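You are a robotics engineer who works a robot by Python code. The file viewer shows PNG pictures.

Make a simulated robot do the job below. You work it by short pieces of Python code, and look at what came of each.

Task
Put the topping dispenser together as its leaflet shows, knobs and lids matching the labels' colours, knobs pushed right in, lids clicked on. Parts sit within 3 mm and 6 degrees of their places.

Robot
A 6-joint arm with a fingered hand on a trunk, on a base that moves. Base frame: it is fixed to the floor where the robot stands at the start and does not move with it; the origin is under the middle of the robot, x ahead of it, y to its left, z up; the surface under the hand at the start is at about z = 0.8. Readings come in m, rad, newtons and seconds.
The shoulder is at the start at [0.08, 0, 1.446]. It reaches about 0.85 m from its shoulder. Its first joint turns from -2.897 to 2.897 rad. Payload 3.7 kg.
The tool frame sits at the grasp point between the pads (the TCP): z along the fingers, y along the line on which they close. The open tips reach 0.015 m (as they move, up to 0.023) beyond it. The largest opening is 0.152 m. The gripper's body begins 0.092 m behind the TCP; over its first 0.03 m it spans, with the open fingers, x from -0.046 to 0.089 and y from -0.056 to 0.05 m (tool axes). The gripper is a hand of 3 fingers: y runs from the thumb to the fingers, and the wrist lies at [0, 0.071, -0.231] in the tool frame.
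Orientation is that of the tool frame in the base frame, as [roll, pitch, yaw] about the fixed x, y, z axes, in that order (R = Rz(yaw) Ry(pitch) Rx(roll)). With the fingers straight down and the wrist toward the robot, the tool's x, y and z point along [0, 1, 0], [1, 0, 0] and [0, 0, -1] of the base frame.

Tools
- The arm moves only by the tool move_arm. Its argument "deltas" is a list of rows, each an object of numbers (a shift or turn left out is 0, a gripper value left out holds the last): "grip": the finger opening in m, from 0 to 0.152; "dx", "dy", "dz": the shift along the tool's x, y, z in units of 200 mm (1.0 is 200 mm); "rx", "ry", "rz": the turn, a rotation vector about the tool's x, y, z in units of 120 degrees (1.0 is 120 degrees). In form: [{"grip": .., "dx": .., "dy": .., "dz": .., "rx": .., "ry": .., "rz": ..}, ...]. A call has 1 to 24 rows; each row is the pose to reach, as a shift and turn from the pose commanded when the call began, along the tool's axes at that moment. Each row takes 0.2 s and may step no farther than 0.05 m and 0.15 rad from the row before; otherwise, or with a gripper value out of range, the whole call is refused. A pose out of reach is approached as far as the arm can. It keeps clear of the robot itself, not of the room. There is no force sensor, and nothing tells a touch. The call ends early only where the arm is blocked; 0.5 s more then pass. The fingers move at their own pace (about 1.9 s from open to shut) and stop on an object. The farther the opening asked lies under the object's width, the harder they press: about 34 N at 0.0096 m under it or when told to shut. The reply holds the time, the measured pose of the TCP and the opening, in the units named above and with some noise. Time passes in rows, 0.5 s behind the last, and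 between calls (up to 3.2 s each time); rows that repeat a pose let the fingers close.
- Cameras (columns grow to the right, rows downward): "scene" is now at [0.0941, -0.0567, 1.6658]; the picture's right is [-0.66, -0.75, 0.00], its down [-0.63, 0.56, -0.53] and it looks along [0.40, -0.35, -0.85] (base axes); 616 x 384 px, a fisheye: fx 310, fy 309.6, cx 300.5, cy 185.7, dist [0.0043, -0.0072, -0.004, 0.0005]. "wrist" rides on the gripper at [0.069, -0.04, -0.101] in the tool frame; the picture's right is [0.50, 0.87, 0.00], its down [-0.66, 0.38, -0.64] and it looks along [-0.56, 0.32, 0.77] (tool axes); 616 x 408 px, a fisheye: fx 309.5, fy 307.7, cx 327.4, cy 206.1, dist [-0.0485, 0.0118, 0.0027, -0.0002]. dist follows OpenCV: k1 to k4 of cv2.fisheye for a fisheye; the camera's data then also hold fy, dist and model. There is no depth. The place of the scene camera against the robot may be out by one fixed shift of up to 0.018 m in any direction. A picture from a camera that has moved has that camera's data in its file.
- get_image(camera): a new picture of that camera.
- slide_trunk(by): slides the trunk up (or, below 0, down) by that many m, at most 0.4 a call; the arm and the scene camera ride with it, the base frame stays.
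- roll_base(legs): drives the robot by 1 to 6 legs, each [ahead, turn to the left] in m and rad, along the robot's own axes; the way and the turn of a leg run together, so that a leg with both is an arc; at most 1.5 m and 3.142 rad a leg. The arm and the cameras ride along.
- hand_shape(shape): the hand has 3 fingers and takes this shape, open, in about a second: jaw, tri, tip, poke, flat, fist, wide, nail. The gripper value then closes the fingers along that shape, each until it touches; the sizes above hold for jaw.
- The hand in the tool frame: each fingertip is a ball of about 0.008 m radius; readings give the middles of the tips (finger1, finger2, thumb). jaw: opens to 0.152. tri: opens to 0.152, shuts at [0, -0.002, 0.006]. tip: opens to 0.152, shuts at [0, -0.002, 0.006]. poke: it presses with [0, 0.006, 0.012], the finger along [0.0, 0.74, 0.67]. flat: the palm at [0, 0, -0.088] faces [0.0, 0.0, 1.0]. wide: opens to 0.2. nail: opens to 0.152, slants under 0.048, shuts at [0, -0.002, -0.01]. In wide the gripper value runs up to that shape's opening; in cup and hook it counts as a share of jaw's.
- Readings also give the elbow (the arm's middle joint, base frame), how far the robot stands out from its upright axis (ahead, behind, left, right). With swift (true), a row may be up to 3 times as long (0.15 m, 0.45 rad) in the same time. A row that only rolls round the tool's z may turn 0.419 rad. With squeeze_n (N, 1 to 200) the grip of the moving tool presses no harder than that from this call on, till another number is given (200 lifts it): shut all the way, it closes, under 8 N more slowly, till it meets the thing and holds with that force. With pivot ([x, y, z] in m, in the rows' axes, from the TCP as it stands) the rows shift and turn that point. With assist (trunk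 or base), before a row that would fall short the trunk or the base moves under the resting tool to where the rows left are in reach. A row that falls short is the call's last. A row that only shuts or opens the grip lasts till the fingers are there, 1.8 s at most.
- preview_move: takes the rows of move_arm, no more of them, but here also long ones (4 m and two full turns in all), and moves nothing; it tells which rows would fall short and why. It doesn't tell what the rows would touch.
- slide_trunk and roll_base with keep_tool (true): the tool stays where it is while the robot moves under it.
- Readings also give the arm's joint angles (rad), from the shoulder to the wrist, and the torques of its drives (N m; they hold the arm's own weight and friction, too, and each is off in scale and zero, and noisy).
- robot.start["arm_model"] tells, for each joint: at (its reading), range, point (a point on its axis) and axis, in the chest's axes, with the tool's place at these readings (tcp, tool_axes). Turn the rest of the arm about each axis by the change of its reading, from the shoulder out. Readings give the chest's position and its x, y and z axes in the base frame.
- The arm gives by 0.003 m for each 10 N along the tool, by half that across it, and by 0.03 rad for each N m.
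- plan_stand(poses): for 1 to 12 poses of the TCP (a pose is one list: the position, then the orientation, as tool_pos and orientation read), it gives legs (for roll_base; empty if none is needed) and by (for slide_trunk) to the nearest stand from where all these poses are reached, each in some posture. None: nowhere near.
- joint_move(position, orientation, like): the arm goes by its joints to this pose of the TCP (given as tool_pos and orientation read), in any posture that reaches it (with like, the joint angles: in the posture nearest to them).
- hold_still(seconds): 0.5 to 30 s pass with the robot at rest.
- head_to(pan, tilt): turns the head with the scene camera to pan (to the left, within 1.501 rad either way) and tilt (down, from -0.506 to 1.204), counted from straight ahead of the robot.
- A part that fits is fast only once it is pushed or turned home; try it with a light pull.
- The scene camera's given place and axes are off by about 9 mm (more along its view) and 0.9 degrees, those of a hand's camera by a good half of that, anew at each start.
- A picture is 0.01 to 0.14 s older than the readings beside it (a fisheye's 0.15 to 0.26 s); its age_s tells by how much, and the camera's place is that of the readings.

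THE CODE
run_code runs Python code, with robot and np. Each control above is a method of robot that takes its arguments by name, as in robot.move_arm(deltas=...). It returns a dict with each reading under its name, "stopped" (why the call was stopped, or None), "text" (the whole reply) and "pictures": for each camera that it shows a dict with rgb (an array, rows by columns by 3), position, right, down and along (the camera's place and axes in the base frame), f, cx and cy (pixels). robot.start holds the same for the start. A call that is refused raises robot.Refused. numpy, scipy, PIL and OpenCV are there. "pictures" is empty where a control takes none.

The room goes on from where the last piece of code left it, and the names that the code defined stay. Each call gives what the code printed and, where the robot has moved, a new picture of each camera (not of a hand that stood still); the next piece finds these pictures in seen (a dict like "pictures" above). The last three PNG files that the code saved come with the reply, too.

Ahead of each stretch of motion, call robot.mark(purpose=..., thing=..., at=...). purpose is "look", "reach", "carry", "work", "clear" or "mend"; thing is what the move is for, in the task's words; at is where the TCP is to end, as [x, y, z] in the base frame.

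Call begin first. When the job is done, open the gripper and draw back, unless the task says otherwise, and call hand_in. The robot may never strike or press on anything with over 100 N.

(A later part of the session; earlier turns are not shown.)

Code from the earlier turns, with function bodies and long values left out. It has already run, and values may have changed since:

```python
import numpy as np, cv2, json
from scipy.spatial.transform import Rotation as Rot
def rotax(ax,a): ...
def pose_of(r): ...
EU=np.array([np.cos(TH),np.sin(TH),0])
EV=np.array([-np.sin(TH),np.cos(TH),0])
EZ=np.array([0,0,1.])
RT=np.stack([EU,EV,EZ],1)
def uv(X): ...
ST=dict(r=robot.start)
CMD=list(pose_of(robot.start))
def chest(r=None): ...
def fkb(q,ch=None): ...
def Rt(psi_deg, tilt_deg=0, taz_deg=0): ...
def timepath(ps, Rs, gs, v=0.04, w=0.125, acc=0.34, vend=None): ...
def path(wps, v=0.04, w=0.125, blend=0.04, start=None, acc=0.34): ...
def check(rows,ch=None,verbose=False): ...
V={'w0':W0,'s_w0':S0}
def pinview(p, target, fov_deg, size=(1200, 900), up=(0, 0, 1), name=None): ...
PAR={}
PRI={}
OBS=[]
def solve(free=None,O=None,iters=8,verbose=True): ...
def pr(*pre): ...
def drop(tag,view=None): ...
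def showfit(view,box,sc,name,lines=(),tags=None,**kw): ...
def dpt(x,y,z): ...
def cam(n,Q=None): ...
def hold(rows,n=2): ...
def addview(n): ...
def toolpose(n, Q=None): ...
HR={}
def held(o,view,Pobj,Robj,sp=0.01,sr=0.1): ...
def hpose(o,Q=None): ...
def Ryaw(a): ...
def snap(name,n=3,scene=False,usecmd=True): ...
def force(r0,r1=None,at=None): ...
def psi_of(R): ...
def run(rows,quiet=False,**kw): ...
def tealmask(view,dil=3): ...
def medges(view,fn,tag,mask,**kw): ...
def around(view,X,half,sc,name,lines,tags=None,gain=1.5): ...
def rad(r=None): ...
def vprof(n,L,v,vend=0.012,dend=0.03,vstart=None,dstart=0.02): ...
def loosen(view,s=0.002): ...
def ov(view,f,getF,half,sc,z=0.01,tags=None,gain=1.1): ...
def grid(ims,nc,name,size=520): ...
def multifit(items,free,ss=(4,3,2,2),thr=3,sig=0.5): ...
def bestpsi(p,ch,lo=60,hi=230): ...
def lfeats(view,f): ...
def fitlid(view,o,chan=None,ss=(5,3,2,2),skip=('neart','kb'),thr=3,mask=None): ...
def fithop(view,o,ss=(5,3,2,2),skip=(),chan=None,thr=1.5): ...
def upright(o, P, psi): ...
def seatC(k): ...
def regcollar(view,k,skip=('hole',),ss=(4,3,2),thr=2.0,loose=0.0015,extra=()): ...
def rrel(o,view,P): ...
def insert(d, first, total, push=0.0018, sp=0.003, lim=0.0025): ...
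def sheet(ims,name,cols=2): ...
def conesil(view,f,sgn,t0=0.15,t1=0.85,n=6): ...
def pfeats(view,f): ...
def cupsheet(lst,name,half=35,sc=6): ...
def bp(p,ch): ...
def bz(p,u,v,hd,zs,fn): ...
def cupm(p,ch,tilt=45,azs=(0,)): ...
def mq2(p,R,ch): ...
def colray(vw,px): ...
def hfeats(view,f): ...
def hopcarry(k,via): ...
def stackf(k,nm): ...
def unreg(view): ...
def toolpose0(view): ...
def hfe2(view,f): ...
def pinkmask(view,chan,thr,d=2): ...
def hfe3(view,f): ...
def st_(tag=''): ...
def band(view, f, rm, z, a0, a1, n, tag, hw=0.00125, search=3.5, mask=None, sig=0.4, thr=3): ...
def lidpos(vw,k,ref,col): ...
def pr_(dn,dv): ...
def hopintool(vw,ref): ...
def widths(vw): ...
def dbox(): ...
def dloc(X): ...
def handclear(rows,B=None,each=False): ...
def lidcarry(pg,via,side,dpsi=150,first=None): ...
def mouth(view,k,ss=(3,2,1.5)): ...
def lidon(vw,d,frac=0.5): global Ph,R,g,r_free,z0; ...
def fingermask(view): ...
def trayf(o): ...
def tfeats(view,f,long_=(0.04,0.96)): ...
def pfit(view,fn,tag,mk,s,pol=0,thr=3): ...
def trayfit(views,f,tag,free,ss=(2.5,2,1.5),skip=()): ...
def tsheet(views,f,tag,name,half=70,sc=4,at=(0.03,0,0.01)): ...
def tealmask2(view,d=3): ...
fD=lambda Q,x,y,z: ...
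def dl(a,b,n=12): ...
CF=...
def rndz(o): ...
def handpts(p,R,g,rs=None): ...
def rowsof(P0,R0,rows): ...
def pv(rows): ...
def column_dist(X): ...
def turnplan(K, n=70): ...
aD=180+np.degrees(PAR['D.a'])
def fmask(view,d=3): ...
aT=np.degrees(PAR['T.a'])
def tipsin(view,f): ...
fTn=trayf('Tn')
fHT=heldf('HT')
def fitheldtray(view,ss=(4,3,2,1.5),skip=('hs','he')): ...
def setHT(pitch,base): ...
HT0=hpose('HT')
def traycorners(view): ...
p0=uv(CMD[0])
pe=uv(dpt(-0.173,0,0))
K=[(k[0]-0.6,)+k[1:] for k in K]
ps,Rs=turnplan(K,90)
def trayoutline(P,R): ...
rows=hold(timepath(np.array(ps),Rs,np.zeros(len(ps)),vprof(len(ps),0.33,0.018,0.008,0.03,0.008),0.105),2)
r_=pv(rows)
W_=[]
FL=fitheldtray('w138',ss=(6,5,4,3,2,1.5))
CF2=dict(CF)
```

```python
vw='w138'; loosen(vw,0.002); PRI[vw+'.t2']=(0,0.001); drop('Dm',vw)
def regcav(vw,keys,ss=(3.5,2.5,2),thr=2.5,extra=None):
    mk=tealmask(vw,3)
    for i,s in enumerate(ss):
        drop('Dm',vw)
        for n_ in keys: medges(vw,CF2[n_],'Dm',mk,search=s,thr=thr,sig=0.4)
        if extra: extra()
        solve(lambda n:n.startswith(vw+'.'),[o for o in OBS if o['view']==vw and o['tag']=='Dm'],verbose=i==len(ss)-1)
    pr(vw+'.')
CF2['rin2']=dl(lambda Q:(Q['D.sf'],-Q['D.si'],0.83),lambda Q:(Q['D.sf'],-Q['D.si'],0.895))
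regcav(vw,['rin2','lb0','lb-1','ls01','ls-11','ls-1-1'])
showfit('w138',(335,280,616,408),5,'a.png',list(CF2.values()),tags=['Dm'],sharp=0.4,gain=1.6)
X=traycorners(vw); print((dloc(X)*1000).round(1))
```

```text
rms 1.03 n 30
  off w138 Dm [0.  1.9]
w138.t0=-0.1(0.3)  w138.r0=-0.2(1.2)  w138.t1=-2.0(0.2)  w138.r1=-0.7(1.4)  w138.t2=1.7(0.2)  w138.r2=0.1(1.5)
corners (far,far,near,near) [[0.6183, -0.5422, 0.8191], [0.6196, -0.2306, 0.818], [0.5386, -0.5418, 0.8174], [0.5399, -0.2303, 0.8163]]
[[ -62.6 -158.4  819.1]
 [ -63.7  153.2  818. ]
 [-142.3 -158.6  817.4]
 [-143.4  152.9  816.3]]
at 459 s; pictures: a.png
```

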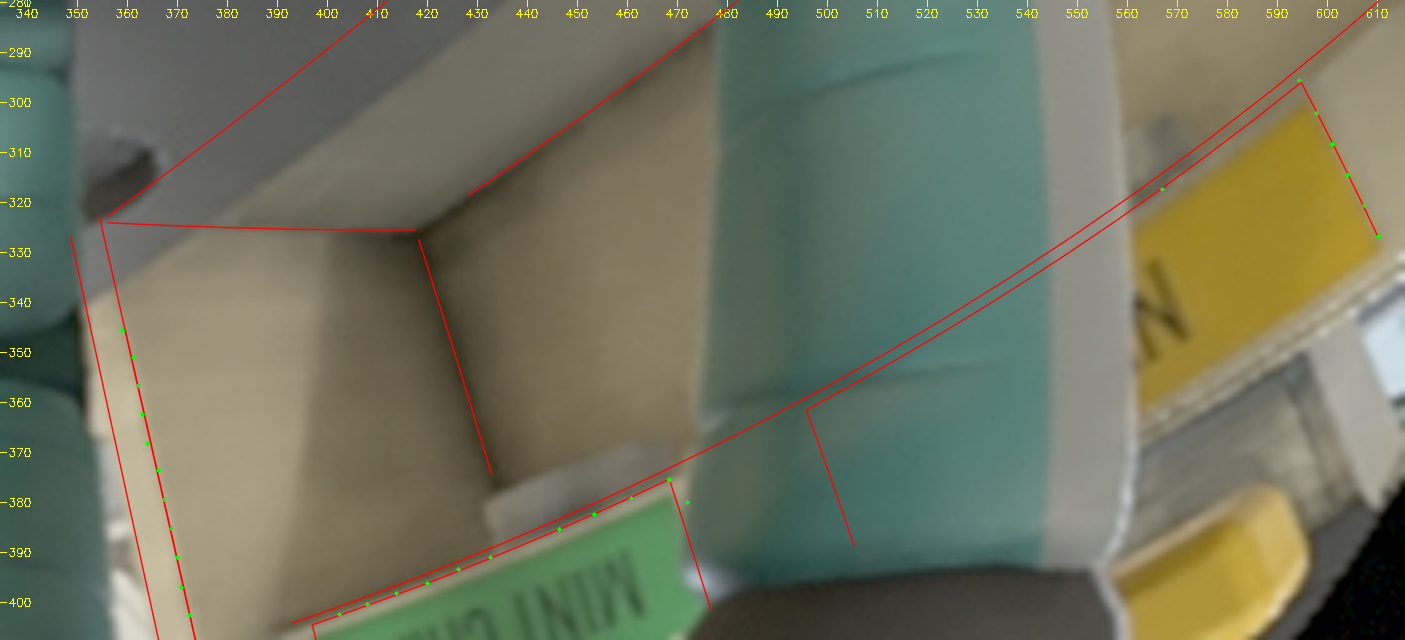

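```python
LCH={1:(2,-2,0),0:(1,1,-2),-1:(-1.5,2,-0.5)}
for k in (1,0,-1): CF2[f'lt{k}']=dl(lambda Q,k=k:(Q['D.lf'],k*.105-Q['D.lw'],Q['D.lz1']),lambda Q,k=k:(Q['D.lf'],k*.105+Q['D.lw'],Q['D.lz1']))
def reglabels(vw,ks=(1,0,-1),ss=(4,3,2),more=(),loose=0.002,mk=None):
    addview(vw); loosen(vw,loose); PRI[vw+'.t2']=(0,0.001)
    for i in range(3): PAR[f'{vw}.t{i}']=0; PAR[f'{vw}.r{i}']=0
    if mk is None:
        a=V[vw]['rgb'].astype(float); mk=cv2.dilate(cv2.morphologyEx(((a[...,1]>1.1*a[...,0])&(a[...,2]>0.85*a[...,1])).astype(np.uint8),cv2.MORPH_OPEN,np.ones((3,3),np.uint8)),np.ones((9,9),np.uint8))>0
    for i,s in enumerate(ss):
        drop('Dm',vw)
        for k in ks:
            for n_ in (f'lb{k}',f'lt{k}',f'ls{k}1',f'ls{k}-1'): medges(vw,CF2[n_],'Dm',mk,search=s,thr=12,sig=0.4,chan=LCH[k])
        for n_ in more: medges(vw,CF2[n_],'Dm',mk,search=s,thr=2.5,sig=0.8)
        solve(lambda n:n.startswith(vw+'.'),[o for o in OBS if o['view']==vw and o['tag']=='Dm'],verbose=i==len(ss)-1)
    pr(vw+'.t')
reglabels(vw,more=('rin2',))
showfit('w138',(335,280,616,408),5,'a.png',list(CF2.values()),tags=['Dm'],sharp=0.4,gain=1.6)
X=traycorners(vw); print((dloc(X)*1000).round(1))
reglabels('w122'); showfit('w122',(190,210,500,408),5,'b.png',list(CF2.values()),tags=['Dm'],sharp=0.4,gain=1.5);
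```

```text
rms 0.38 n 33
w138.t0=-0.2(0.5)  w138.t1=-1.7(0.3)  w138.t2=-0.4(0.2)
corners (far,far,near,near) [[0.618, -0.5419, 0.8168], [0.6193, -0.2303, 0.8159], [0.5384, -0.5416, 0.8152], [0.5397, -0.23, 0.8143]]
[[ -62.9 -158.1  816.8]
 [ -63.9  153.5  815.9]
 [-142.5 -158.4  815.2]
 [-143.6  153.2  814.3]]
rms 0.73 n 33
w122.t0=-1.6(0.4)  w122.t1=-1.0(0.2)  w122.t2=-1.2(0.2)
at 459 s; pictures: a.png, b.png
```

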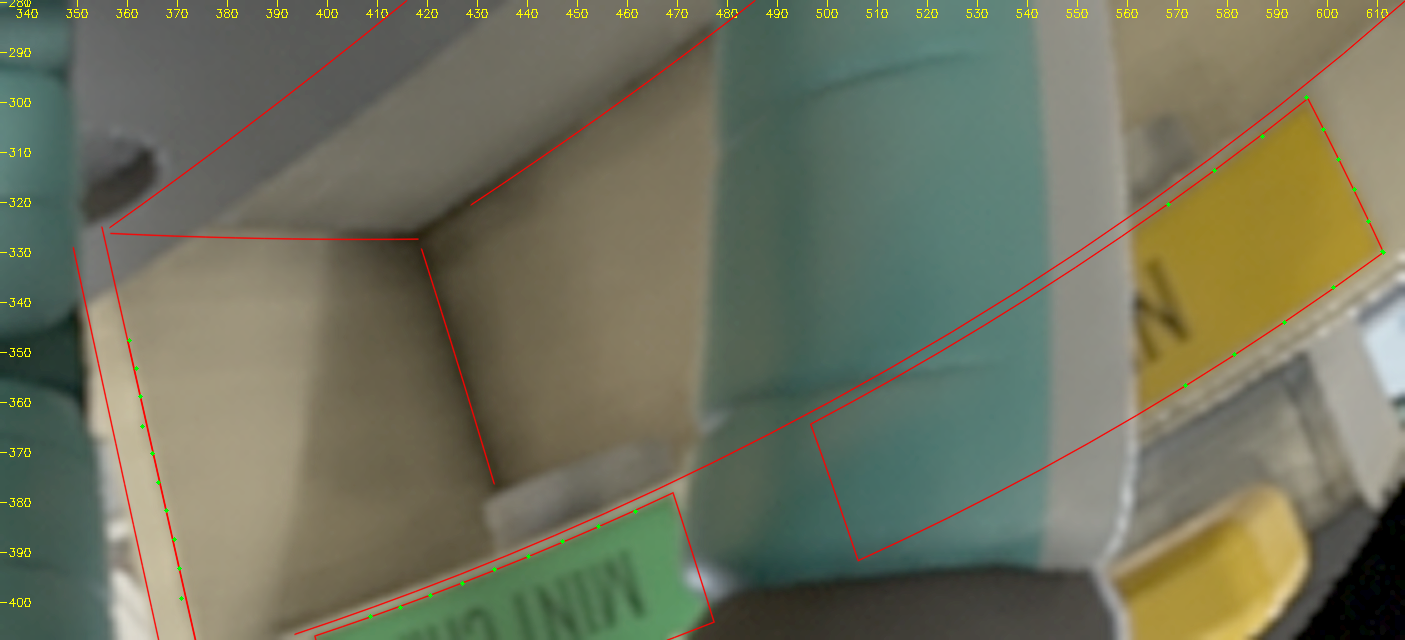

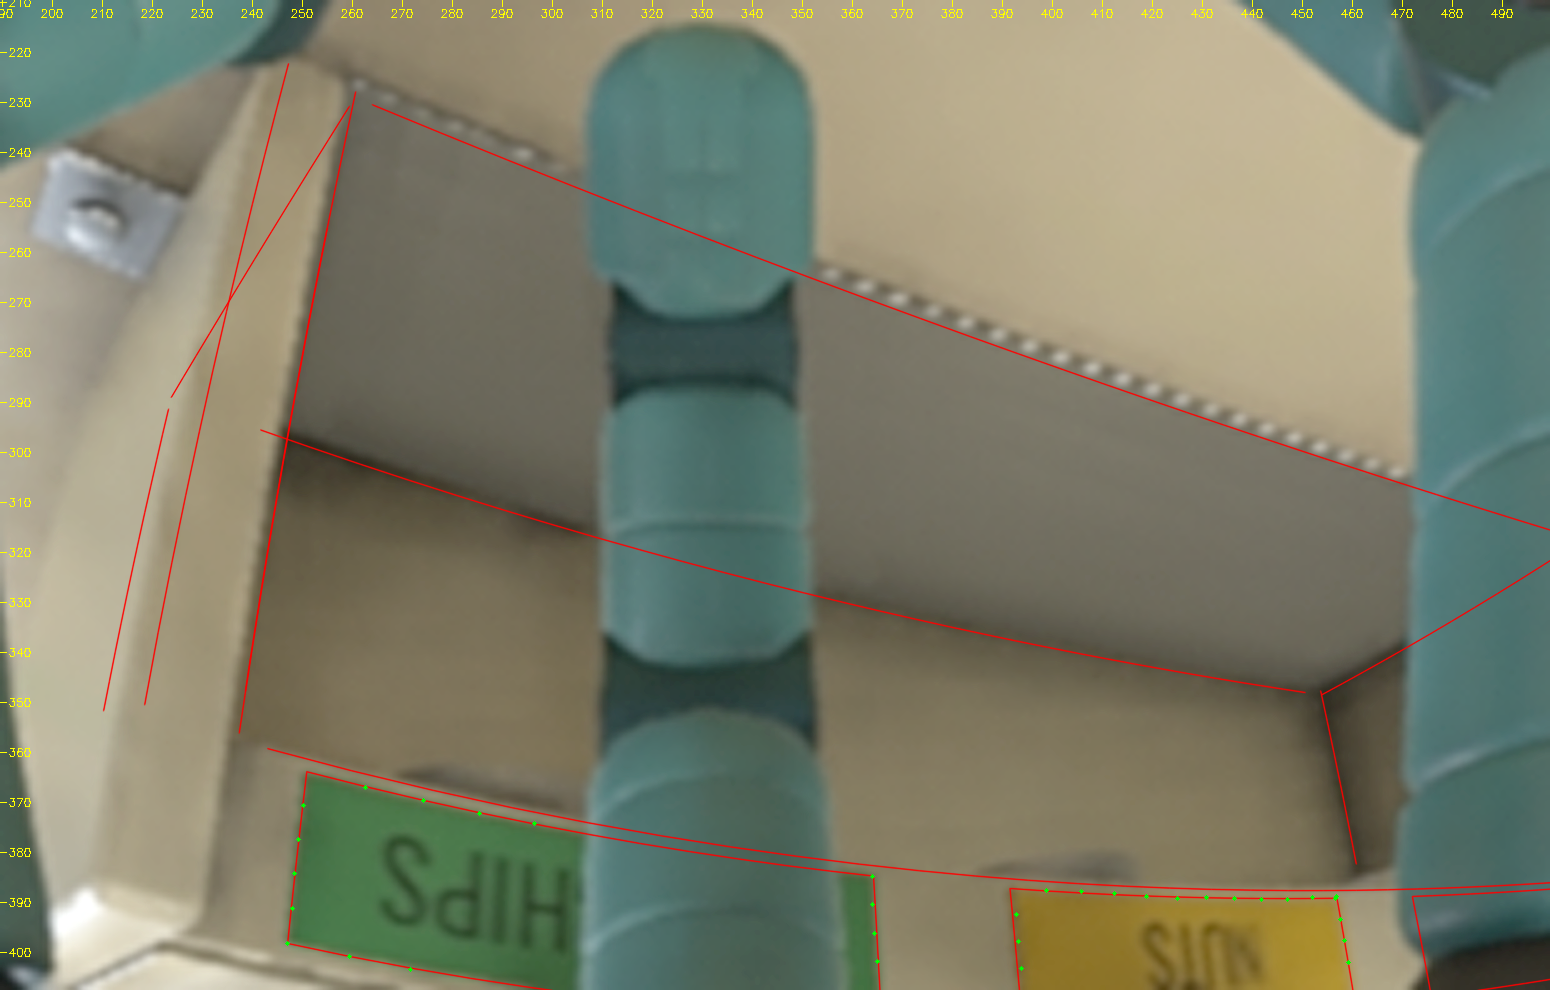

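```python
P=CMD[0]+RT@np.array([0.0098,0.0021,-0.005]); R=Rot.from_rotvec(EZ*np.radians(-0.15)).as_matrix()@CMD[1]
run(hold(path([(P,R,None,0.005)]),2)); snap('w139',usecmd=False); addview('w139')
FL=fitheldtray('w139',ss=(3,2,1.5)); reglabels('w139',more=('rin2',)); X=traycorners('w139'); print((dloc(X)*1000).round(1))
showfit('w139',(335,280,616,408),5,'a.png',list(CF2.values()),tags=['Dm'],sharp=0.4,gain=1.6); print(handclear([(CMD[0]+EU*x,CMD[1],0.035) for x in (0,0.02,0.03,0.04)],each=True))
```

```text
t 461.6 uvz [ 0.5185 -0.3837  0.8215] psi -0.3 zdir [ 0.174  0.    -0.985] w 0.0233 stopped None
   meas-cmd mm [-0.4 -2.8  0.5] deg [ 0.06 -0.    0.29] q [1.391, 0.215, 0.0, 1.148, -0.424, -1.674, -0.935] tq [0.33, 9.03, -0.29, 4.58, -0.22, -0.19, -0.05] chest z 1.4747
   tips [[0.0219, 0.0134, 0.0051], [-0.0224, 0.0138, 0.0051], [-0.0006, -0.0065, 0.0043]]
rms 0.72 n 86
HT tool t [-0.3 67.  26.8] r [ 0.3 -0.   0.1] sd [0.1 0.2 0.2 1.2 2.  1.4] at [ 0.5887 -0.3833  0.8067] up [-1.5  0.1] yaw 179.8
rms 0.7 n 28
w139.t0=1.3(0.4)  w139.t1=-1.2(0.2)  w139.t2=-0.1(0.2)
corners (far,far,near,near) [[0.6294, -0.5401, 0.812], [0.6306, -0.2285, 0.8114], [0.5498, -0.5398, 0.8098], [0.551, -0.2282, 0.8093]]
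[[ -51.5 -156.2  812. ]
 [ -52.7  155.4  811.4]
 [-131.1 -156.5  809.8]
 [-132.3  155.1  809.3]]
[(54.4, 153, 8), (34.4, 153, 8), (24.4, 153, 8), (14.4, 153, 8)]
at 462 s; pictures: scene, wrist, a.png
```

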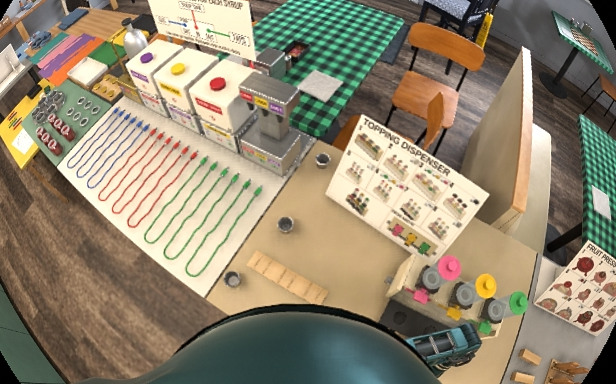

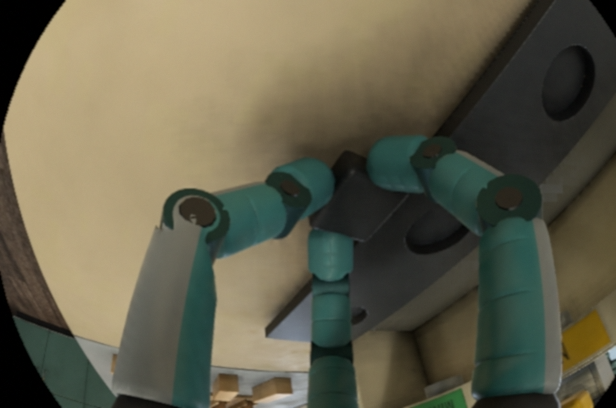

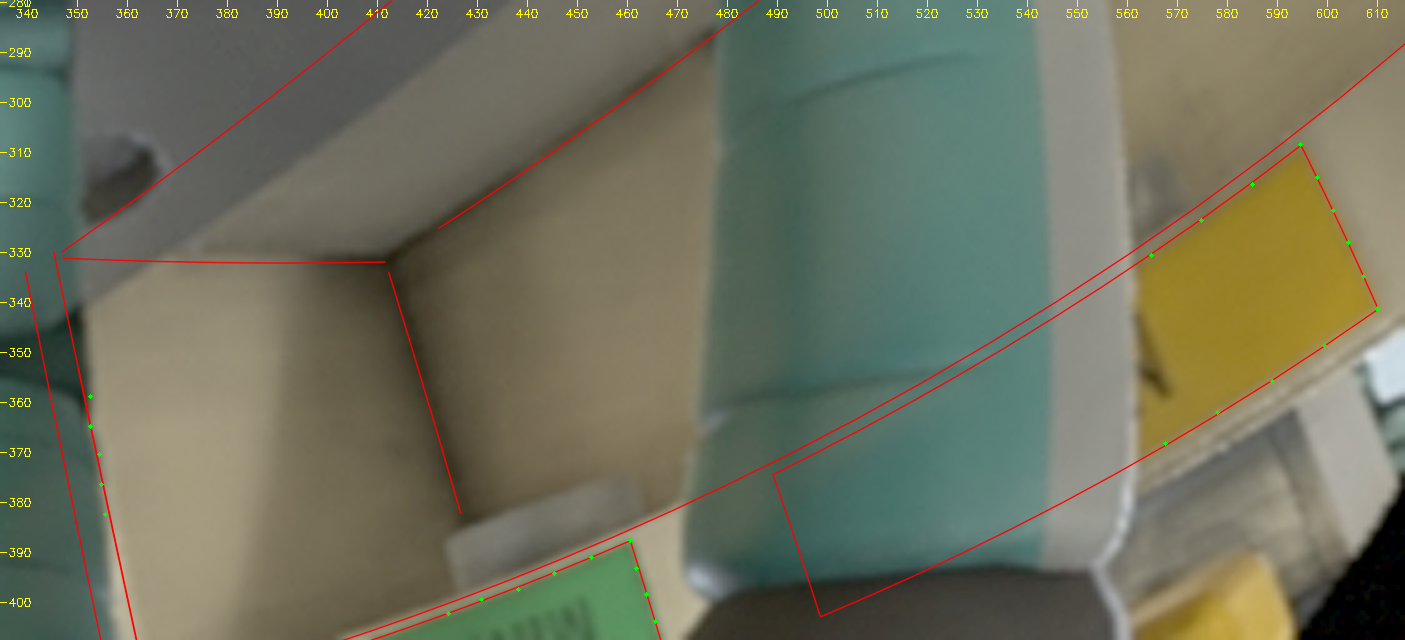

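```python
for vw in ('w138','w139'):
    reglabels(vw,loose=0.0015); X=traycorners(vw); print((dloc(X)*1000).round(1).tolist(), V[vw]['r']['joint angles'])
    print('fk',uv(fkb(np.array(V[vw]['r']['joint angles']),chest(V[vw]['r']))[0]))
```

```text
rms 0.45 n 24
w138.t0=-0.7(1.0)  w138.t1=-1.5(0.5)  w138.t2=-0.4(0.2)
corners (far,far,near,near) [[0.6175, -0.5418, 0.8172], [0.619, -0.2302, 0.8165], [0.5379, -0.5414, 0.8151], [0.5393, -0.2299, 0.8145]]
[[-63.4, -158.0, 817.2], [-64.3, 153.6, 816.5], [-143.0, -158.2, 815.1], [-144.0, 153.3, 814.5]] [1.419, 0.194, 0.0, 1.199, -0.433, -1.689, -0.972]
fk [ 0.5084 -0.3844  0.8264]
rms 0.61 n 24
w139.t0=1.3(0.4)  w139.t1=-1.2(0.3)  w139.t2=-0.1(0.2)
corners (far,far,near,near) [[0.6295, -0.54, 0.812], [0.6306, -0.2285, 0.8115], [0.5498, -0.5397, 0.8098], [0.551, -0.2282, 0.8093]]
[[-51.5, -156.2, 812.0], [-52.7, 155.4, 811.5], [-131.1, -156.5, 809.8], [-132.3, 155.1, 809.3]] [1.391, 0.215, 0.0, 1.148, -0.424, -1.674, -0.935]
fk [ 0.5187 -0.3823  0.8211]
at 462 s; pictures: none, as the robot has not moved
```

```python
r0=ST['r']; ex=dpt(1,0,0)-dpt(0,0,0); P=CMD[0]+EV*0.0002; R=CMD[1]; u0=uv(pose_of(r0)[0])[0]
run(hold(path([(P+ex*0.009,R,None,0.004)]),1),quiet=True); F=force(r0); adv=uv(pose_of(ST['r'])[0])[0]-u0; print('advanced',adv)
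snap('w140',usecmd=False); addview('w140'); FL=fitheldtray('w140',ss=(3,2,1.5)); reglabels('w140',loose=0.0015); X=traycorners('w140'); Y=dloc(X)*1000; print(Y.round(1).tolist())
if Y[:2,0].min()>-46.5 and abs(Y[0,0]-Y[1,0])<3:
    run(hold(path([(P+ex*0.032-EZ*0.002,R,None,0.007)]),1)); force(r0)
    snap('w141',usecmd=False); addview('w141'); FL=fitheldtray('w141',ss=(3,2,1.5)); reglabels('w141',loose=0.0015); X=traycorners('w141'); print((dloc(X)*1000).round(1).tolist())
```

```text
force by the hand (u,v,z) N [-0.  -0.1  0.8]
advanced 0.008700000000000041
rms 0.83 n 87
HT tool t [-0.3 67.  26.9] r [ 0.3 -0.1  0. ] sd [0.1 0.2 0.2 1.2 2.  1.4] at [ 0.5974 -0.3831  0.8063] up [-1.4  0.1] yaw 179.7
rms 0.56 n 23
w140.t0=0.8(0.4)  w140.t1=-1.4(0.2)  w140.t2=-0.2(0.2)
corners (far,far,near,near) [[0.6375, -0.5401, 0.8113], [0.639, -0.2285, 0.811], [0.5579, -0.5397, 0.8093], [0.5594, -0.2282, 0.809]]
[[-43.4, -156.1, 811.3], [-44.3, 155.4, 811.0], [-123.0, -156.4, 809.3], [-123.9, 155.2, 809.0]]
t 465.6 uvz [ 0.55   -0.3835  0.8186] psi -0.3 zdir [ 0.174  0.    -0.985] w 0.0233 stopped None
   meas-cmd mm [-0.9 -2.6 -0.4] deg [ 0.06 -0.    0.29] q [1.323, 0.288, 0.0, 1.028, -0.401, -1.658, -0.855] tq [0.34, 10.21, -0.63, 4.35, -0.29, -0.19, -0.11] chest z 1.4747
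   tips [[0.0219, 0.0134, 0.0051], [-0.0224, 0.0138, 0.0051], [-0.0006, -0.0065, 0.0043]]
force by the hand (u,v,z) N [-0.   0.1  1.2]
rms 0.7 n 84
HT tool t [-0.2 66.9 26.8] r [ 0.3 -0.3  0.1] sd [0.1 0.2 0.2 1.2 2.1 1.4] at [ 0.6208 -0.3827  0.804 ] up [-1.3  0.2] yaw 179.7
rms 0.51 n 16
w141.t0=-0.1(0.3)  w141.t1=-1.8(0.3)  w141.t2=-0.4(0.2)
corners (far,far,near,near) [[0.6603, -0.5404, 0.8089], [0.6617, -0.2289, 0.8082], [0.5807, -0.5401, 0.8071], [0.5821, -0.2285, 0.8064]]
[[-20.6, -156.3, 808.9], [-21.6, 155.3, 808.2], [-100.2, -156.6, 807.1], [-101.2, 155.0, 806.4]]
at 466 s; pictures: scene, wrist
```

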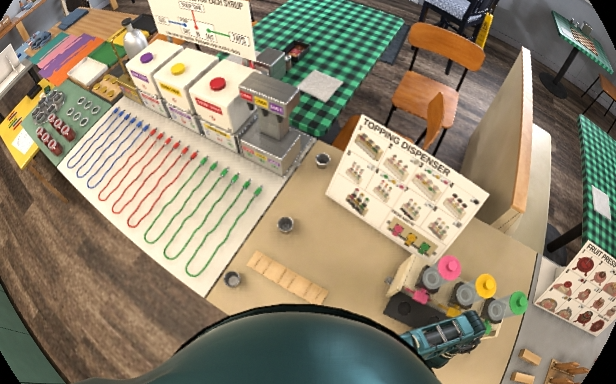

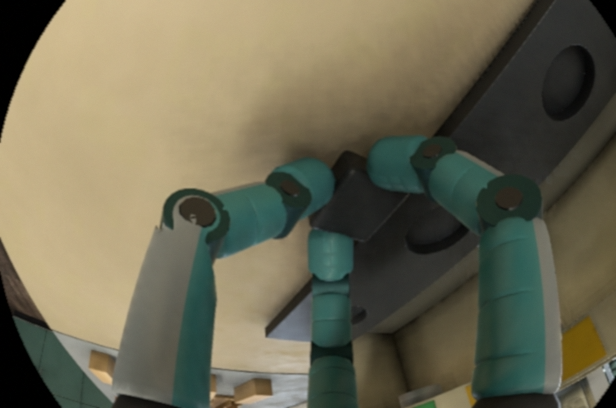

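```python
P,R=CMD[0].copy(),CMD[1]
run([(P+EZ*0.0005,R,0.044),(P+EZ*0.002,R,0.044),(P+EZ*0.0035,R,0.044),(P+EZ*0.004,R,0.044),(P+EZ*0.004,R,0.044)]); force(r0); print(rad())
snap('w142',usecmd=False); addview('w142'); reglabels('w142',loose=0.0015)
for k_,v_ in zip('uva',(*uv(dpt(-0.061,0,0))[:2],np.radians(aD))): PAR['Tn.'+k_]=v_; PRI['Tn.'+k_]=(v_,0.01)
def trayrep(vw,ss=(5,3,2,1.5),skip=('hs','he')):
    trayfit([vw],fTn,'Tf',lambda n:n.split('.')[0]=='Tn',ss=ss,skip=skip); Y=dloc(fTn(PAR,0.,0.,0.))*1000; print('tray centre',Y[:2].round(1),'yaw %.2f'%(np.degrees(PAR['Tn.a'])-aD)); tipsin(vw,fTn)
trayrep('w142'); showfit('w142',(220,0,616,408),3,'a.png',list(tfeats('w142',fTn).values()),tags=['Tf','Dm'],sharp=0.4,gain=1.5);
```

```text
t 467.5 uvz [ 0.5495 -0.3835  0.8237] psi -0.3 zdir [ 0.174  0.    -0.985] w 0.0436 stopped None
   meas-cmd mm [-1.4 -2.5  0.7] deg [ 0.06 -0.    0.29] q [1.325, 0.281, 0.0, 1.058, -0.403, -1.679, -0.866] tq [0.7, 9.21, -0.55, 3.67, -0.32, -0.24, -0.12] chest z 1.4747
   tips [[0.0272, 0.0146, 0.0067], [-0.0261, 0.0153, 0.0052], [0.0009, -0.0298, 0.0068]]
force by the hand (u,v,z) N [-0.6  0.1 -1.1]
[0.0308707  0.03025393 0.02981359]
rms 0.64 n 18
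w142.t0=0.8(0.3)  w142.t1=-1.5(0.2)  w142.t2=-1.2(0.2)
rms 1.7 n 46
  off w142 Tf [1.2 0.9 1.  1.  1.1 0.9]
  off w142 Tf [-1.4  0.1]
  off w142 Tf [ 1.   0.1 -0.7 -1.3 -1.5]
tray centre [-60.5  -2.3] yaw 0.30
tips in its frame mm [[55.9, -28.7, 17.3], [55.7, 24.6, 18.8], [99.7, -2.6, 9.5]]
at 468 s; pictures: scene, wrist, a.png
```

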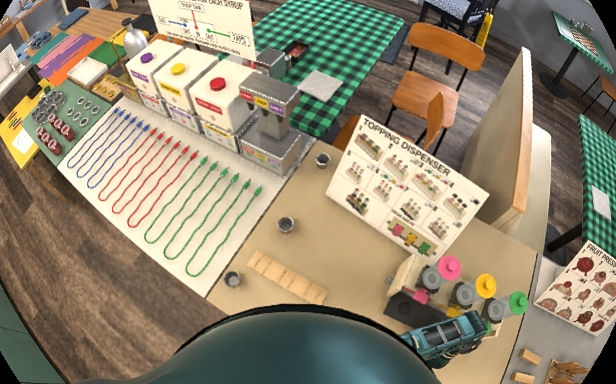

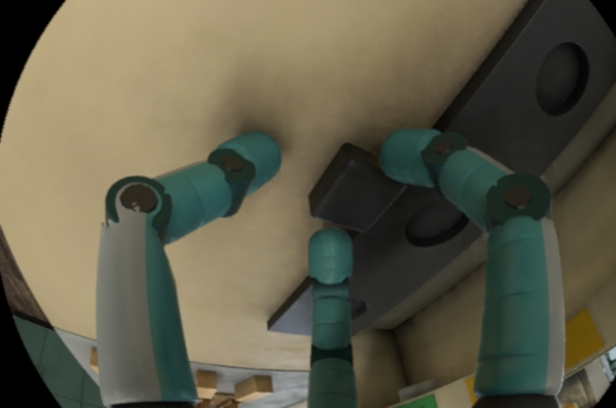

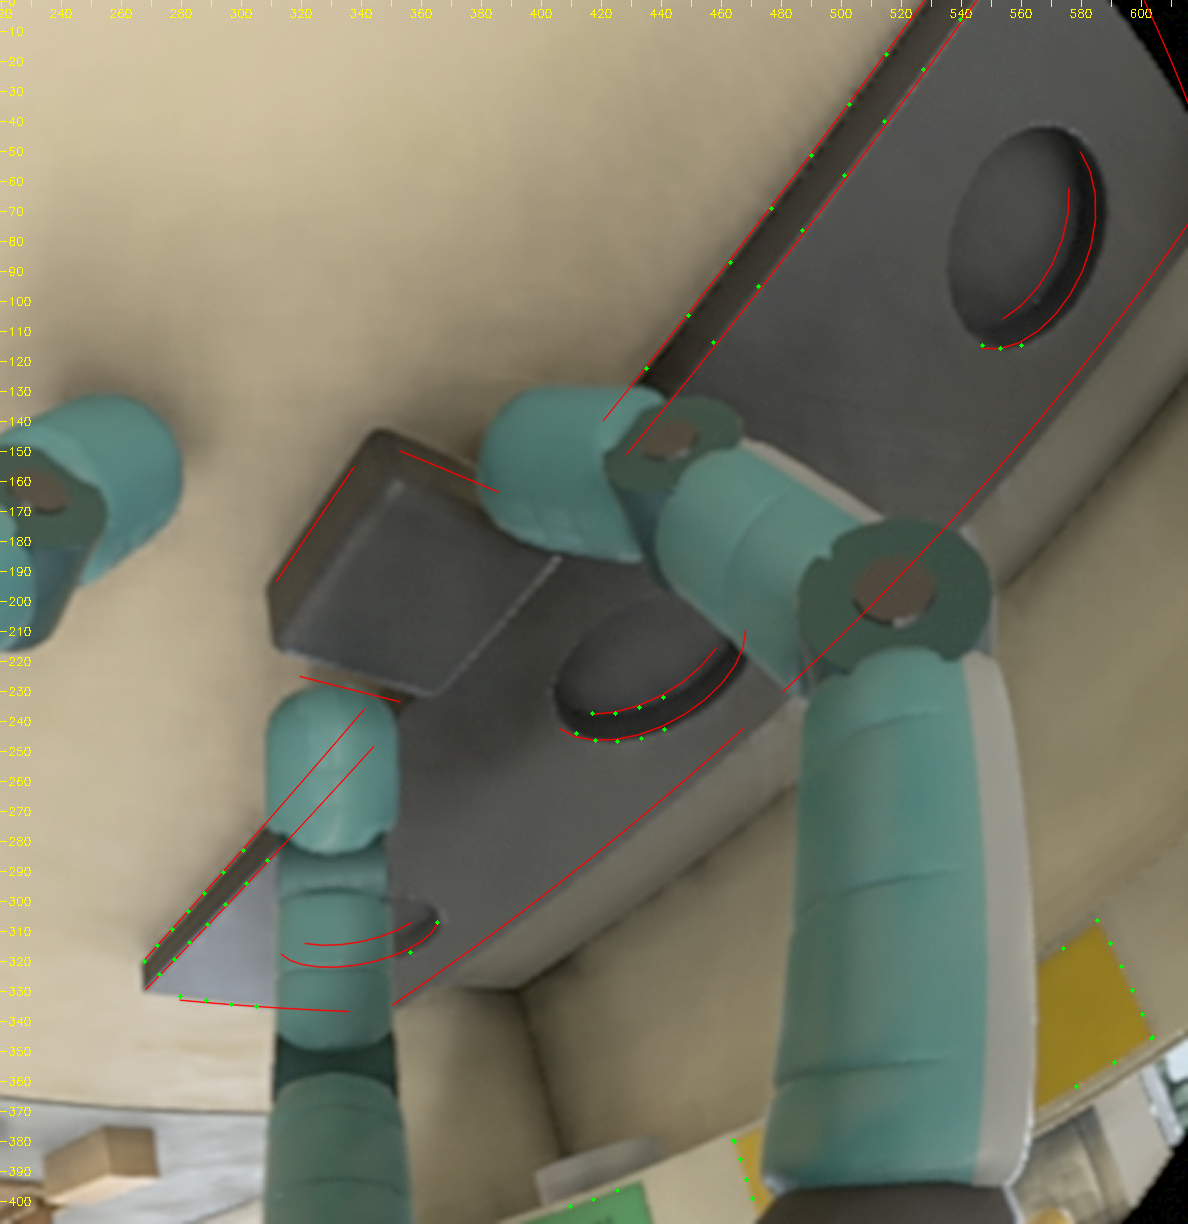

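```python
import inspect
from PIL import Image
r=robot.get_image(camera='wrist'); Image.fromarray(r['pictures']['wrist']['rgb']).resize((1232,816),Image.LANCZOS).save('a_w.png')
r=robot.get_image(camera='scene'); Image.fromarray(r['pictures']['scene']['rgb']).resize((1232,768),Image.LANCZOS).save('a_s.png')
print(np.round(ST['r']['fingertips'],4), uv(CMD[0]), uv(np.array(ST['r']['tool_pos'])))
print({k:round(v,4) for k,v in PAR.items() if k.split('.')[0] in('Tn','Tf','Ty','Cp','D') })
import glob,os
print(sorted(glob.glob('*.png'),key=os.path.getmtime)[-40:])
```

```text
[[ 0.0272  0.0146  0.0067]
 [-0.0261  0.0153  0.0052]
 [ 0.0009 -0.0298  0.0068]] [ 0.5509 -0.3809  0.823 ] [ 0.5495 -0.3835  0.8237]
{'D.u': np.float64(0.6821), 'D.v': np.float64(-0.3843), 'D.a': np.float64(-0.0077), 'D.pitch': np.float64(0.105), 'D.ha': np.float64(0.0232), 'D.hb': np.float64(0.0244), 'D.zt': np.float64(0.9515), 'D.zd': np.float64(0.9229), 'D.zh': np.float64(0.9424), 'D.t': np.float64(0.0048), 'D.lf': np.float64(-0.0336), 'D.lw': np.float64(0.04), 'D.lz1': np.float64(0.9184), 'D.lz0': np.float64(0.8966), 'D.sf': np.float64(-0.0497), 'D.so': np.float64(0.1679), 'D.si': np.float64(0.1576), 'D.sb': np.float64(0.0581), 'D.zs': 0.92, 'D.tu': np.float64(0.0048), 'D.tv': np.float64(0.004), 'Cp.R': np.float64(0.0224), 'Cp.r': np.float64(0.0188), 'Cp.h': np.float64(0.0373), 'Tn.u': np.float64(0.6216), 'Tn.v': np.float64(-0.3862), 'Tn.a': np.float64(3.1392)}
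['t.png', 'c.png', 'b.png', 'a.png', 'a_w.png', 'a_s.png']
at 468 s; pictures: a_w.png, a_s.png
```

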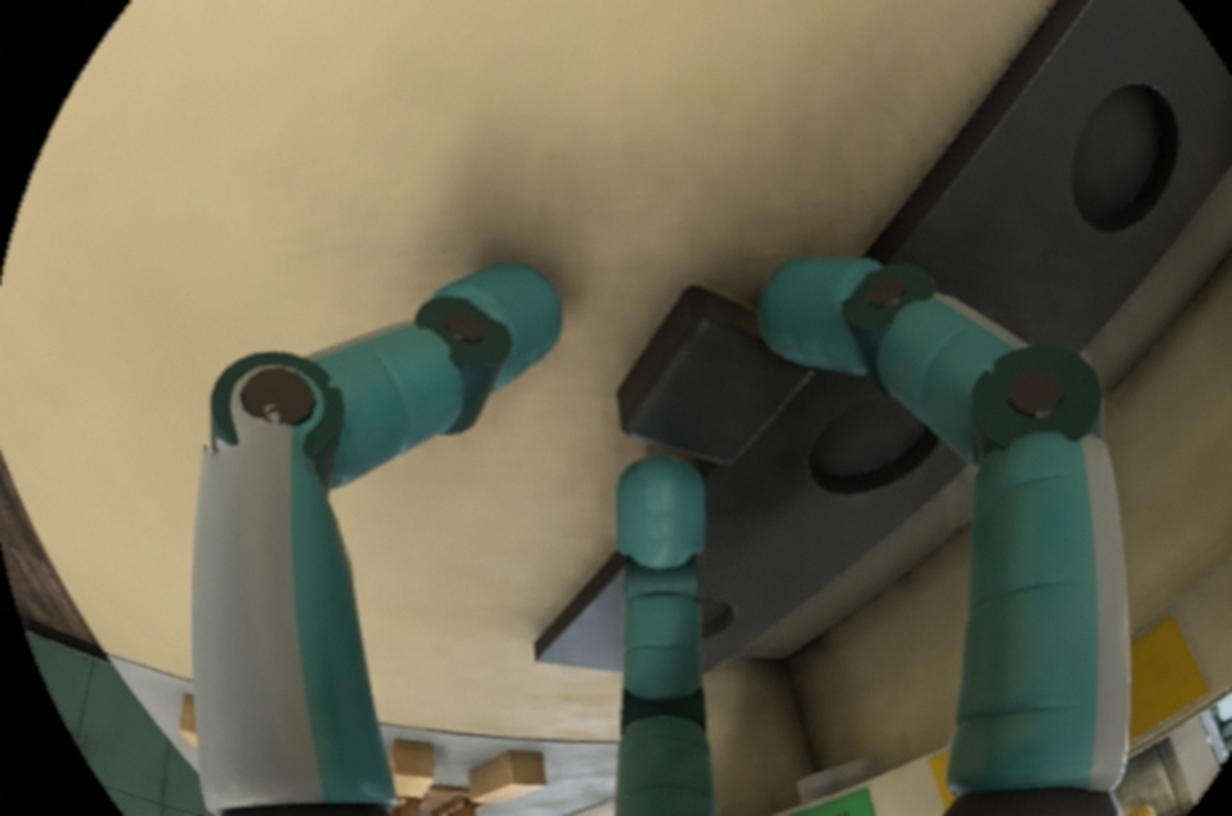

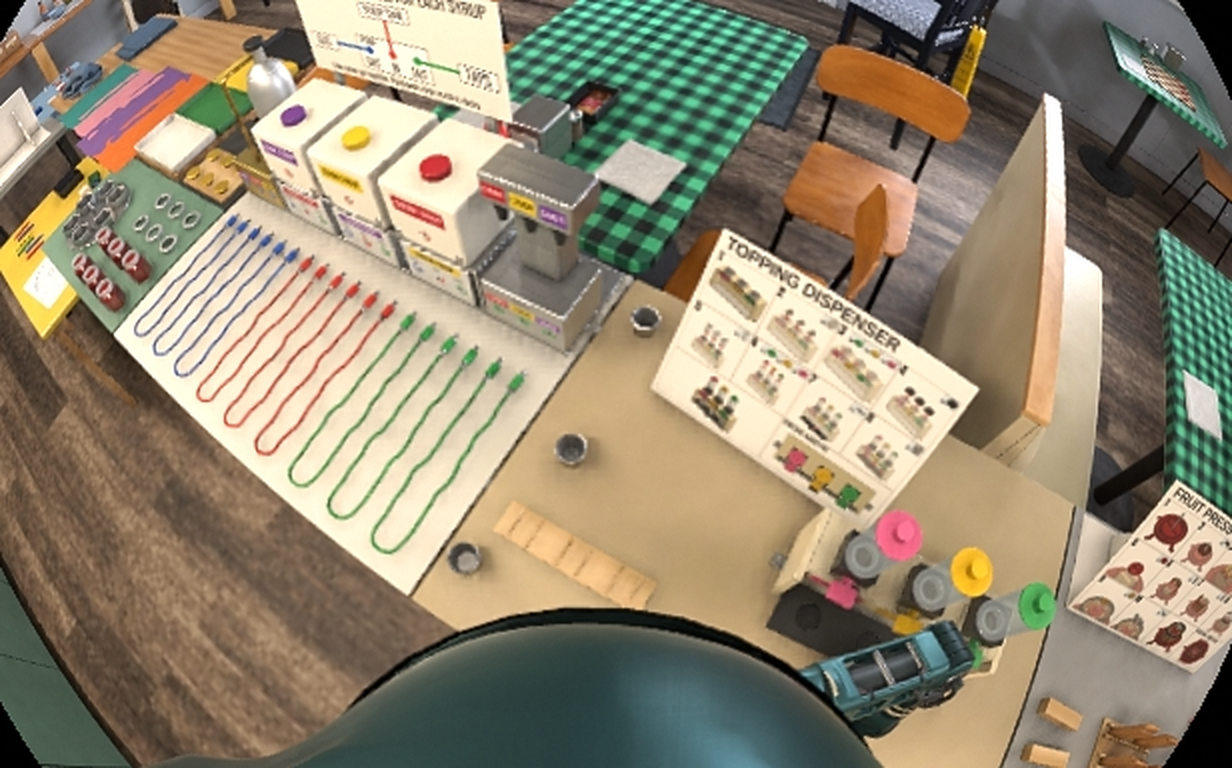

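```python
def thumbpose(X,R,g):  # TCP for thumb-tip centre at X
    return X-R@np.array([0,-(g/2+0.0085),0.006])
X0=CMD[0]+CMD[1]@np.array([0,-(0.022+0.0085),0.006]); print('thumb now (cmd)',uv(X0),dloc(X0))
Xm=np.array(ST['r']['tool_pos'])+Rot.from_euler('xyz',ST['r']['orientation']).as_matrix()@np.array(ST['r']['fingertips'][2]); print('thumb meas',uv(Xm),dloc(Xm))
y0=dloc(X0)[1]
def pushrows(xe,tilt1=42,z1=0.8145):
    ps=[];Rs=[];gs=[];vs=[]
    x0=dloc(X0)[0]; z0=X0[2]
    for t in np.linspace(0,1,60):
        x=x0+(xe-x0)*t
        s=min(1,t/0.55); s=s*s*(3-2*s)*0.5+0.5*s
        R=Rt(0,10+(tilt1-10)*s,0); g=0.044+0.008*min(1,t/0.12)
        X=dpt(x,y0,z0+(z1-z0)*min(1,t/0.2))
        ps.append(thumbpose(X,R,g)); Rs.append(R); gs.append(g)
    return ps,Rs,gs
ps,Rs,gs=pushrows(-0.086)
rows=timepath(ps,Rs,gs,v=0.008,w=0.08)
print(len(rows)); check(rows); print(handclear(rows,each=True))
lo=[(handpts(*r_)[0][:,2]-handpts(*r_)[1]).min() for r_ in rows]; print(np.round(lo,4))
print([np.round(dloc(p+R@np.array([0.866*(g/2+.0085),0.5*(g/2+.0085),0.006]))*1000).tolist() for p,R,g in rows])
```

```text
thumb now (cmd) [ 0.5219 -0.3806  0.8118] [-0.16022254  0.00241911  0.81179488]
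thumb meas [ 0.5214 -0.3824  0.8118] [-1.60730870e-01  6.69217118e-04  8.11827815e-01]
15
rows 15 min margin 0.33 max joint step 0.07 lowest elbow 1.14 end q [ 1.47  0.15  1.23  0.03 -1.37 -1.05]
[(22.8, 153, 8), (24.9, 153, 8), (31.9, 153, 8), (39.9, 51, 6), (44.9, 51, 6), (50.3, 51, 6), (55.6, 51, 6), (56.3, 9, 3), (55.5, 9, 3), (48.8, 19, 2), (41.9, 19, 2), (34.9, 21, 2), (29.2, 21, 2), (25.8, 21, 2), (24.7, 21, 2)]
[0.804  0.8044 0.8053 0.8062 0.8065 0.8065 0.8065 0.8065 0.8065 0.8065
 0.8065 0.8065 0.8065 0.8065 0.8065]
[[-114.0, 30.0, 820.0], [-110.0, 31.0, 822.0], [-103.0, 32.0, 826.0], [-98.0, 33.0, 831.0], [-95.0, 33.0, 835.0], [-92.0, 33.0, 839.0], [-90.0, 33.0, 842.0], [-87.0, 33.0, 846.0], [-82.0, 33.0, 849.0], [-75.0, 33.0, 849.0], [-67.0, 33.0, 849.0], [-59.0, 33.0, 849.0], [-53.0, 33.0, 849.0], [-49.0, 33.0, 849.0], [-48.0, 33.0, 849.0]]
at 468 s; pictures: none, as the robot has not moved
```

```python
robot.mark(purpose='work',thing='tray',at=rows[-1][0].tolist())
r0=ST['r']
run(rows); force(r0)
snap('w143'); reglabels('w143',loose=0.0015)
PAR['Tn.u'],PAR['Tn.v']=uv(dpt(-0.008,-0.001,0.8))[:2]
Image.fromarray(V['w143']['rgb']).resize((1232,816),Image.LANCZOS).save('a.png')
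```

```text
t 470.7 uvz [ 0.6184 -0.3833  0.842 ] psi 0.4 zdir [ 0.666  0.001 -0.746] w 0.0502 stopped None
   meas-cmd mm [ 0.7 -2.  -0. ] deg [-0.17  0.25  0.27] q [1.47, 0.157, 0.0, 1.227, 0.026, -1.365, -1.051] tq [0.02, 7.74, -0.54, 4.49, 0.23, 0.09, -0.1] chest z 1.4747
   tips [[0.0309, 0.0171, 0.0071], [-0.0289, 0.0172, 0.0057], [-0.0001, -0.0337, 0.0072]]
force by the hand (u,v,z) N [ 2.9  0.1 -0.7]
rms 0.64 n 49
w143.t0=-0.9(0.2)  w143.t1=-2.4(0.1)  w143.t2=0.8(0.1)
at 471 s; pictures: scene, wrist, a.png
```

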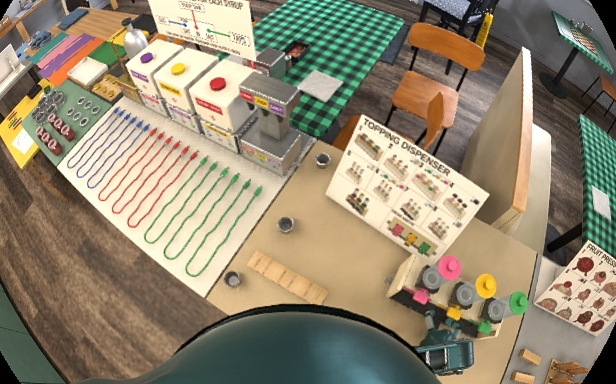

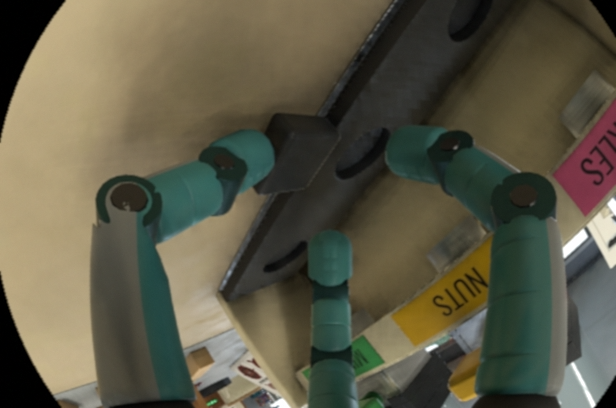

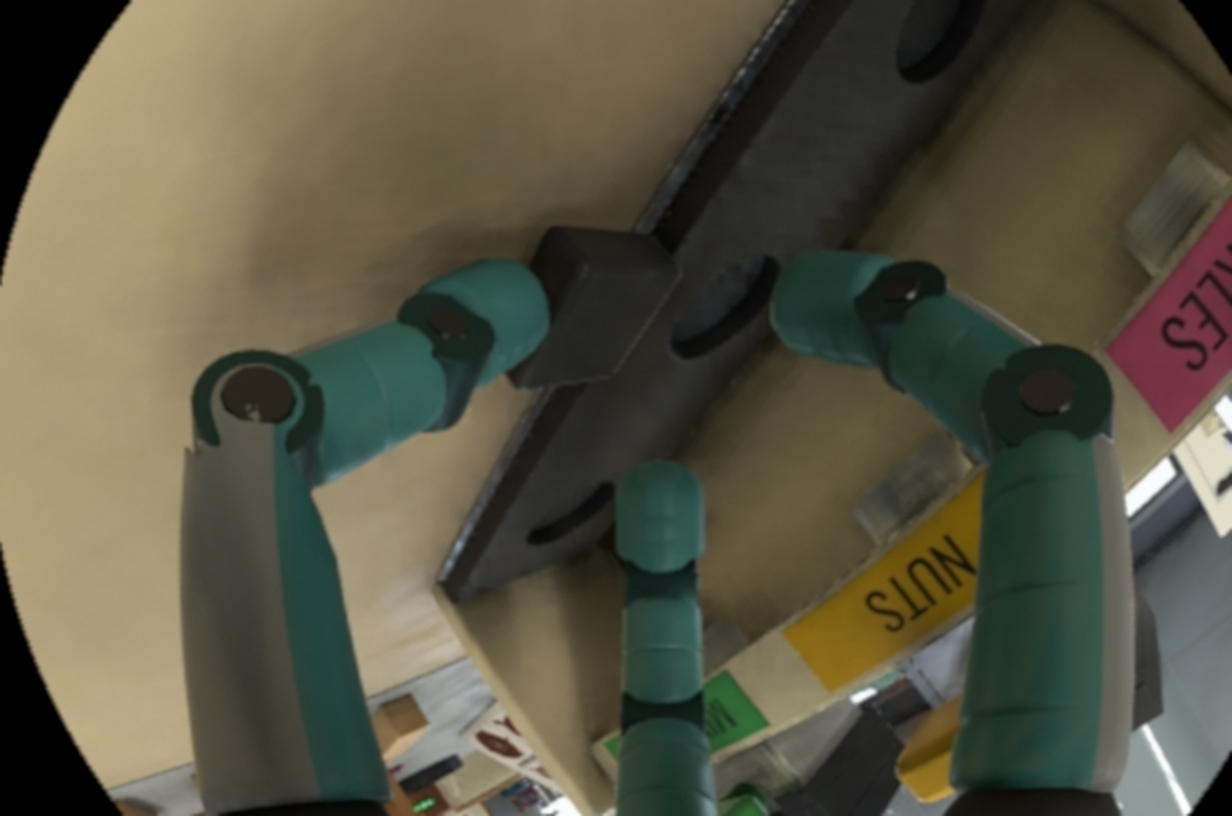

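```python
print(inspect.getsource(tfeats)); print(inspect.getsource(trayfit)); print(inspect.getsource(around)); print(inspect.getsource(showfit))
print({k:round(v*1000,1) for k,v in PAR.items() if k.startswith('T') })
print(list(CF2.keys()))
trayrep('w143')
```

```text
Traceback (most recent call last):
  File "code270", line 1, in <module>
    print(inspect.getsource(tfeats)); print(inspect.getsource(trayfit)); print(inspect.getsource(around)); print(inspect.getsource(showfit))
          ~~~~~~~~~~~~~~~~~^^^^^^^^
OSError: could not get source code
at 471 s; pictures: none, as the robot has not moved
```

```python
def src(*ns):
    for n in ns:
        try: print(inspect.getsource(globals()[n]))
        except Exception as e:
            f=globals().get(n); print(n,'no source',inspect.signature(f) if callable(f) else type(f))
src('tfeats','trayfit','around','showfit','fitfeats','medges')
print({k:round(v*1000,1) for k,v in PAR.items() if k.startswith('T') })
print(list(CF2.keys()))
trayrep('w143')
```

```text
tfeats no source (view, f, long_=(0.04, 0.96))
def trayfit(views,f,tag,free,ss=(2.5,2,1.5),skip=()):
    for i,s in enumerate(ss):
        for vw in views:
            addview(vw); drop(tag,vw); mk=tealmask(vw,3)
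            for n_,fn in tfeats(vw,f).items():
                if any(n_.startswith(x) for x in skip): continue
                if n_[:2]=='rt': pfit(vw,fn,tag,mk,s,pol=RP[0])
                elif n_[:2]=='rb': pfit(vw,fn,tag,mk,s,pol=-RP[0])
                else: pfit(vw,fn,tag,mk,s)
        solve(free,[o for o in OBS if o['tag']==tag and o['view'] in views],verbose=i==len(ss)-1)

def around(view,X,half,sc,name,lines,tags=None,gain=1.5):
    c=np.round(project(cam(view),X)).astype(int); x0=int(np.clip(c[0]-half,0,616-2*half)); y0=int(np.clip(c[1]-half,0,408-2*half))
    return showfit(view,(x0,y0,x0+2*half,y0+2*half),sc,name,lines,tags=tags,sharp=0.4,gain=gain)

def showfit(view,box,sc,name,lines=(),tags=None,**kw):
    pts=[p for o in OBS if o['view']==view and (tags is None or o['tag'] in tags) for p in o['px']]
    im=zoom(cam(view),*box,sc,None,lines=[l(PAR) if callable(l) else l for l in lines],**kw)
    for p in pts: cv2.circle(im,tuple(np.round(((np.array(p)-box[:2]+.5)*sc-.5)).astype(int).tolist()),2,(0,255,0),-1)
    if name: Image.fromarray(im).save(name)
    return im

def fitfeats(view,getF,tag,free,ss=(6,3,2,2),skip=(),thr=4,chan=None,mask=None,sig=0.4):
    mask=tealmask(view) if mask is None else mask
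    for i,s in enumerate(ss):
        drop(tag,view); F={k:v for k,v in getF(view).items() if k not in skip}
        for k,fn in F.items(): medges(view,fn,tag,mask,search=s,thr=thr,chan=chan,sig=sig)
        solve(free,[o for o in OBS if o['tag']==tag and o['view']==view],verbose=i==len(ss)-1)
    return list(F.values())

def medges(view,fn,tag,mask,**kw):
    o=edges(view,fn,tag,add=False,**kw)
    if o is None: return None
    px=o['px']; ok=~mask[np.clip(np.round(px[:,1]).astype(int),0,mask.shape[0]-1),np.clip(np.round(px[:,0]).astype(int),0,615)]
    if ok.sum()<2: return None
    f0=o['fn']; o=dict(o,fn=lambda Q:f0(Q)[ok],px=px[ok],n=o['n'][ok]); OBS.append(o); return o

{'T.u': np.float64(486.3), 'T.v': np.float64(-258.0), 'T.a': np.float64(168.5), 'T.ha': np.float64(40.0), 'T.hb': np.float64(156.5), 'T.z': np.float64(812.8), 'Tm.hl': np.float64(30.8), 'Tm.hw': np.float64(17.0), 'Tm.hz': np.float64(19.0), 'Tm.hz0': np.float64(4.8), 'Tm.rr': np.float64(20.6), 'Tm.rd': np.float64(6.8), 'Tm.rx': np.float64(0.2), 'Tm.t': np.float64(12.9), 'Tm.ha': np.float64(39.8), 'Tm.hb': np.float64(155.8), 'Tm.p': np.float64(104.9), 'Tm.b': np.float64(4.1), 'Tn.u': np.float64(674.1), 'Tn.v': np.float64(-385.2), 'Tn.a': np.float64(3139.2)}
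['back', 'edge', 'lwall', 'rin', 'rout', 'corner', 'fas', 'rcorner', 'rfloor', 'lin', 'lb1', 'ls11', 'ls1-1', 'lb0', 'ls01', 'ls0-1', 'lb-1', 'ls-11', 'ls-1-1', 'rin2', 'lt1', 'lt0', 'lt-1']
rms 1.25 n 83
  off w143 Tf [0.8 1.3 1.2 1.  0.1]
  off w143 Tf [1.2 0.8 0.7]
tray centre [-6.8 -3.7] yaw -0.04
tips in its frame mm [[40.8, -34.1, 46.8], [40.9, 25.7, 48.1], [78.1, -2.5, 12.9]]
at 471 s; pictures: none, as the robot has not moved
```

```python
F=tfeats('w143',fTn); print(F.keys())
showfit('w143',(190,0,616,320),3,'a.png',list(F.values())+list(CF2.values()),tags=['Tf','Dm'],sharp=0.4,gain=1.8)
showfit('w143',(190,0,616,320),3,'b.png',[],tags=[],sharp=0.4,gain=2.2)
```

```text
dict_keys(['end1', 'front1', 'frontt1', 'back1', 'hs1Tm.hz', 'end-1', 'front-1', 'frontt-1', 'back-1', 'hs-1Tm.hz0', 'heTm.hz', 'heTm.hz0', 'rt1', 'rb1', 'rt0', 'rb0', 'rt-1', 'rb-1'])
at 471 s; pictures: a.png, b.png
```

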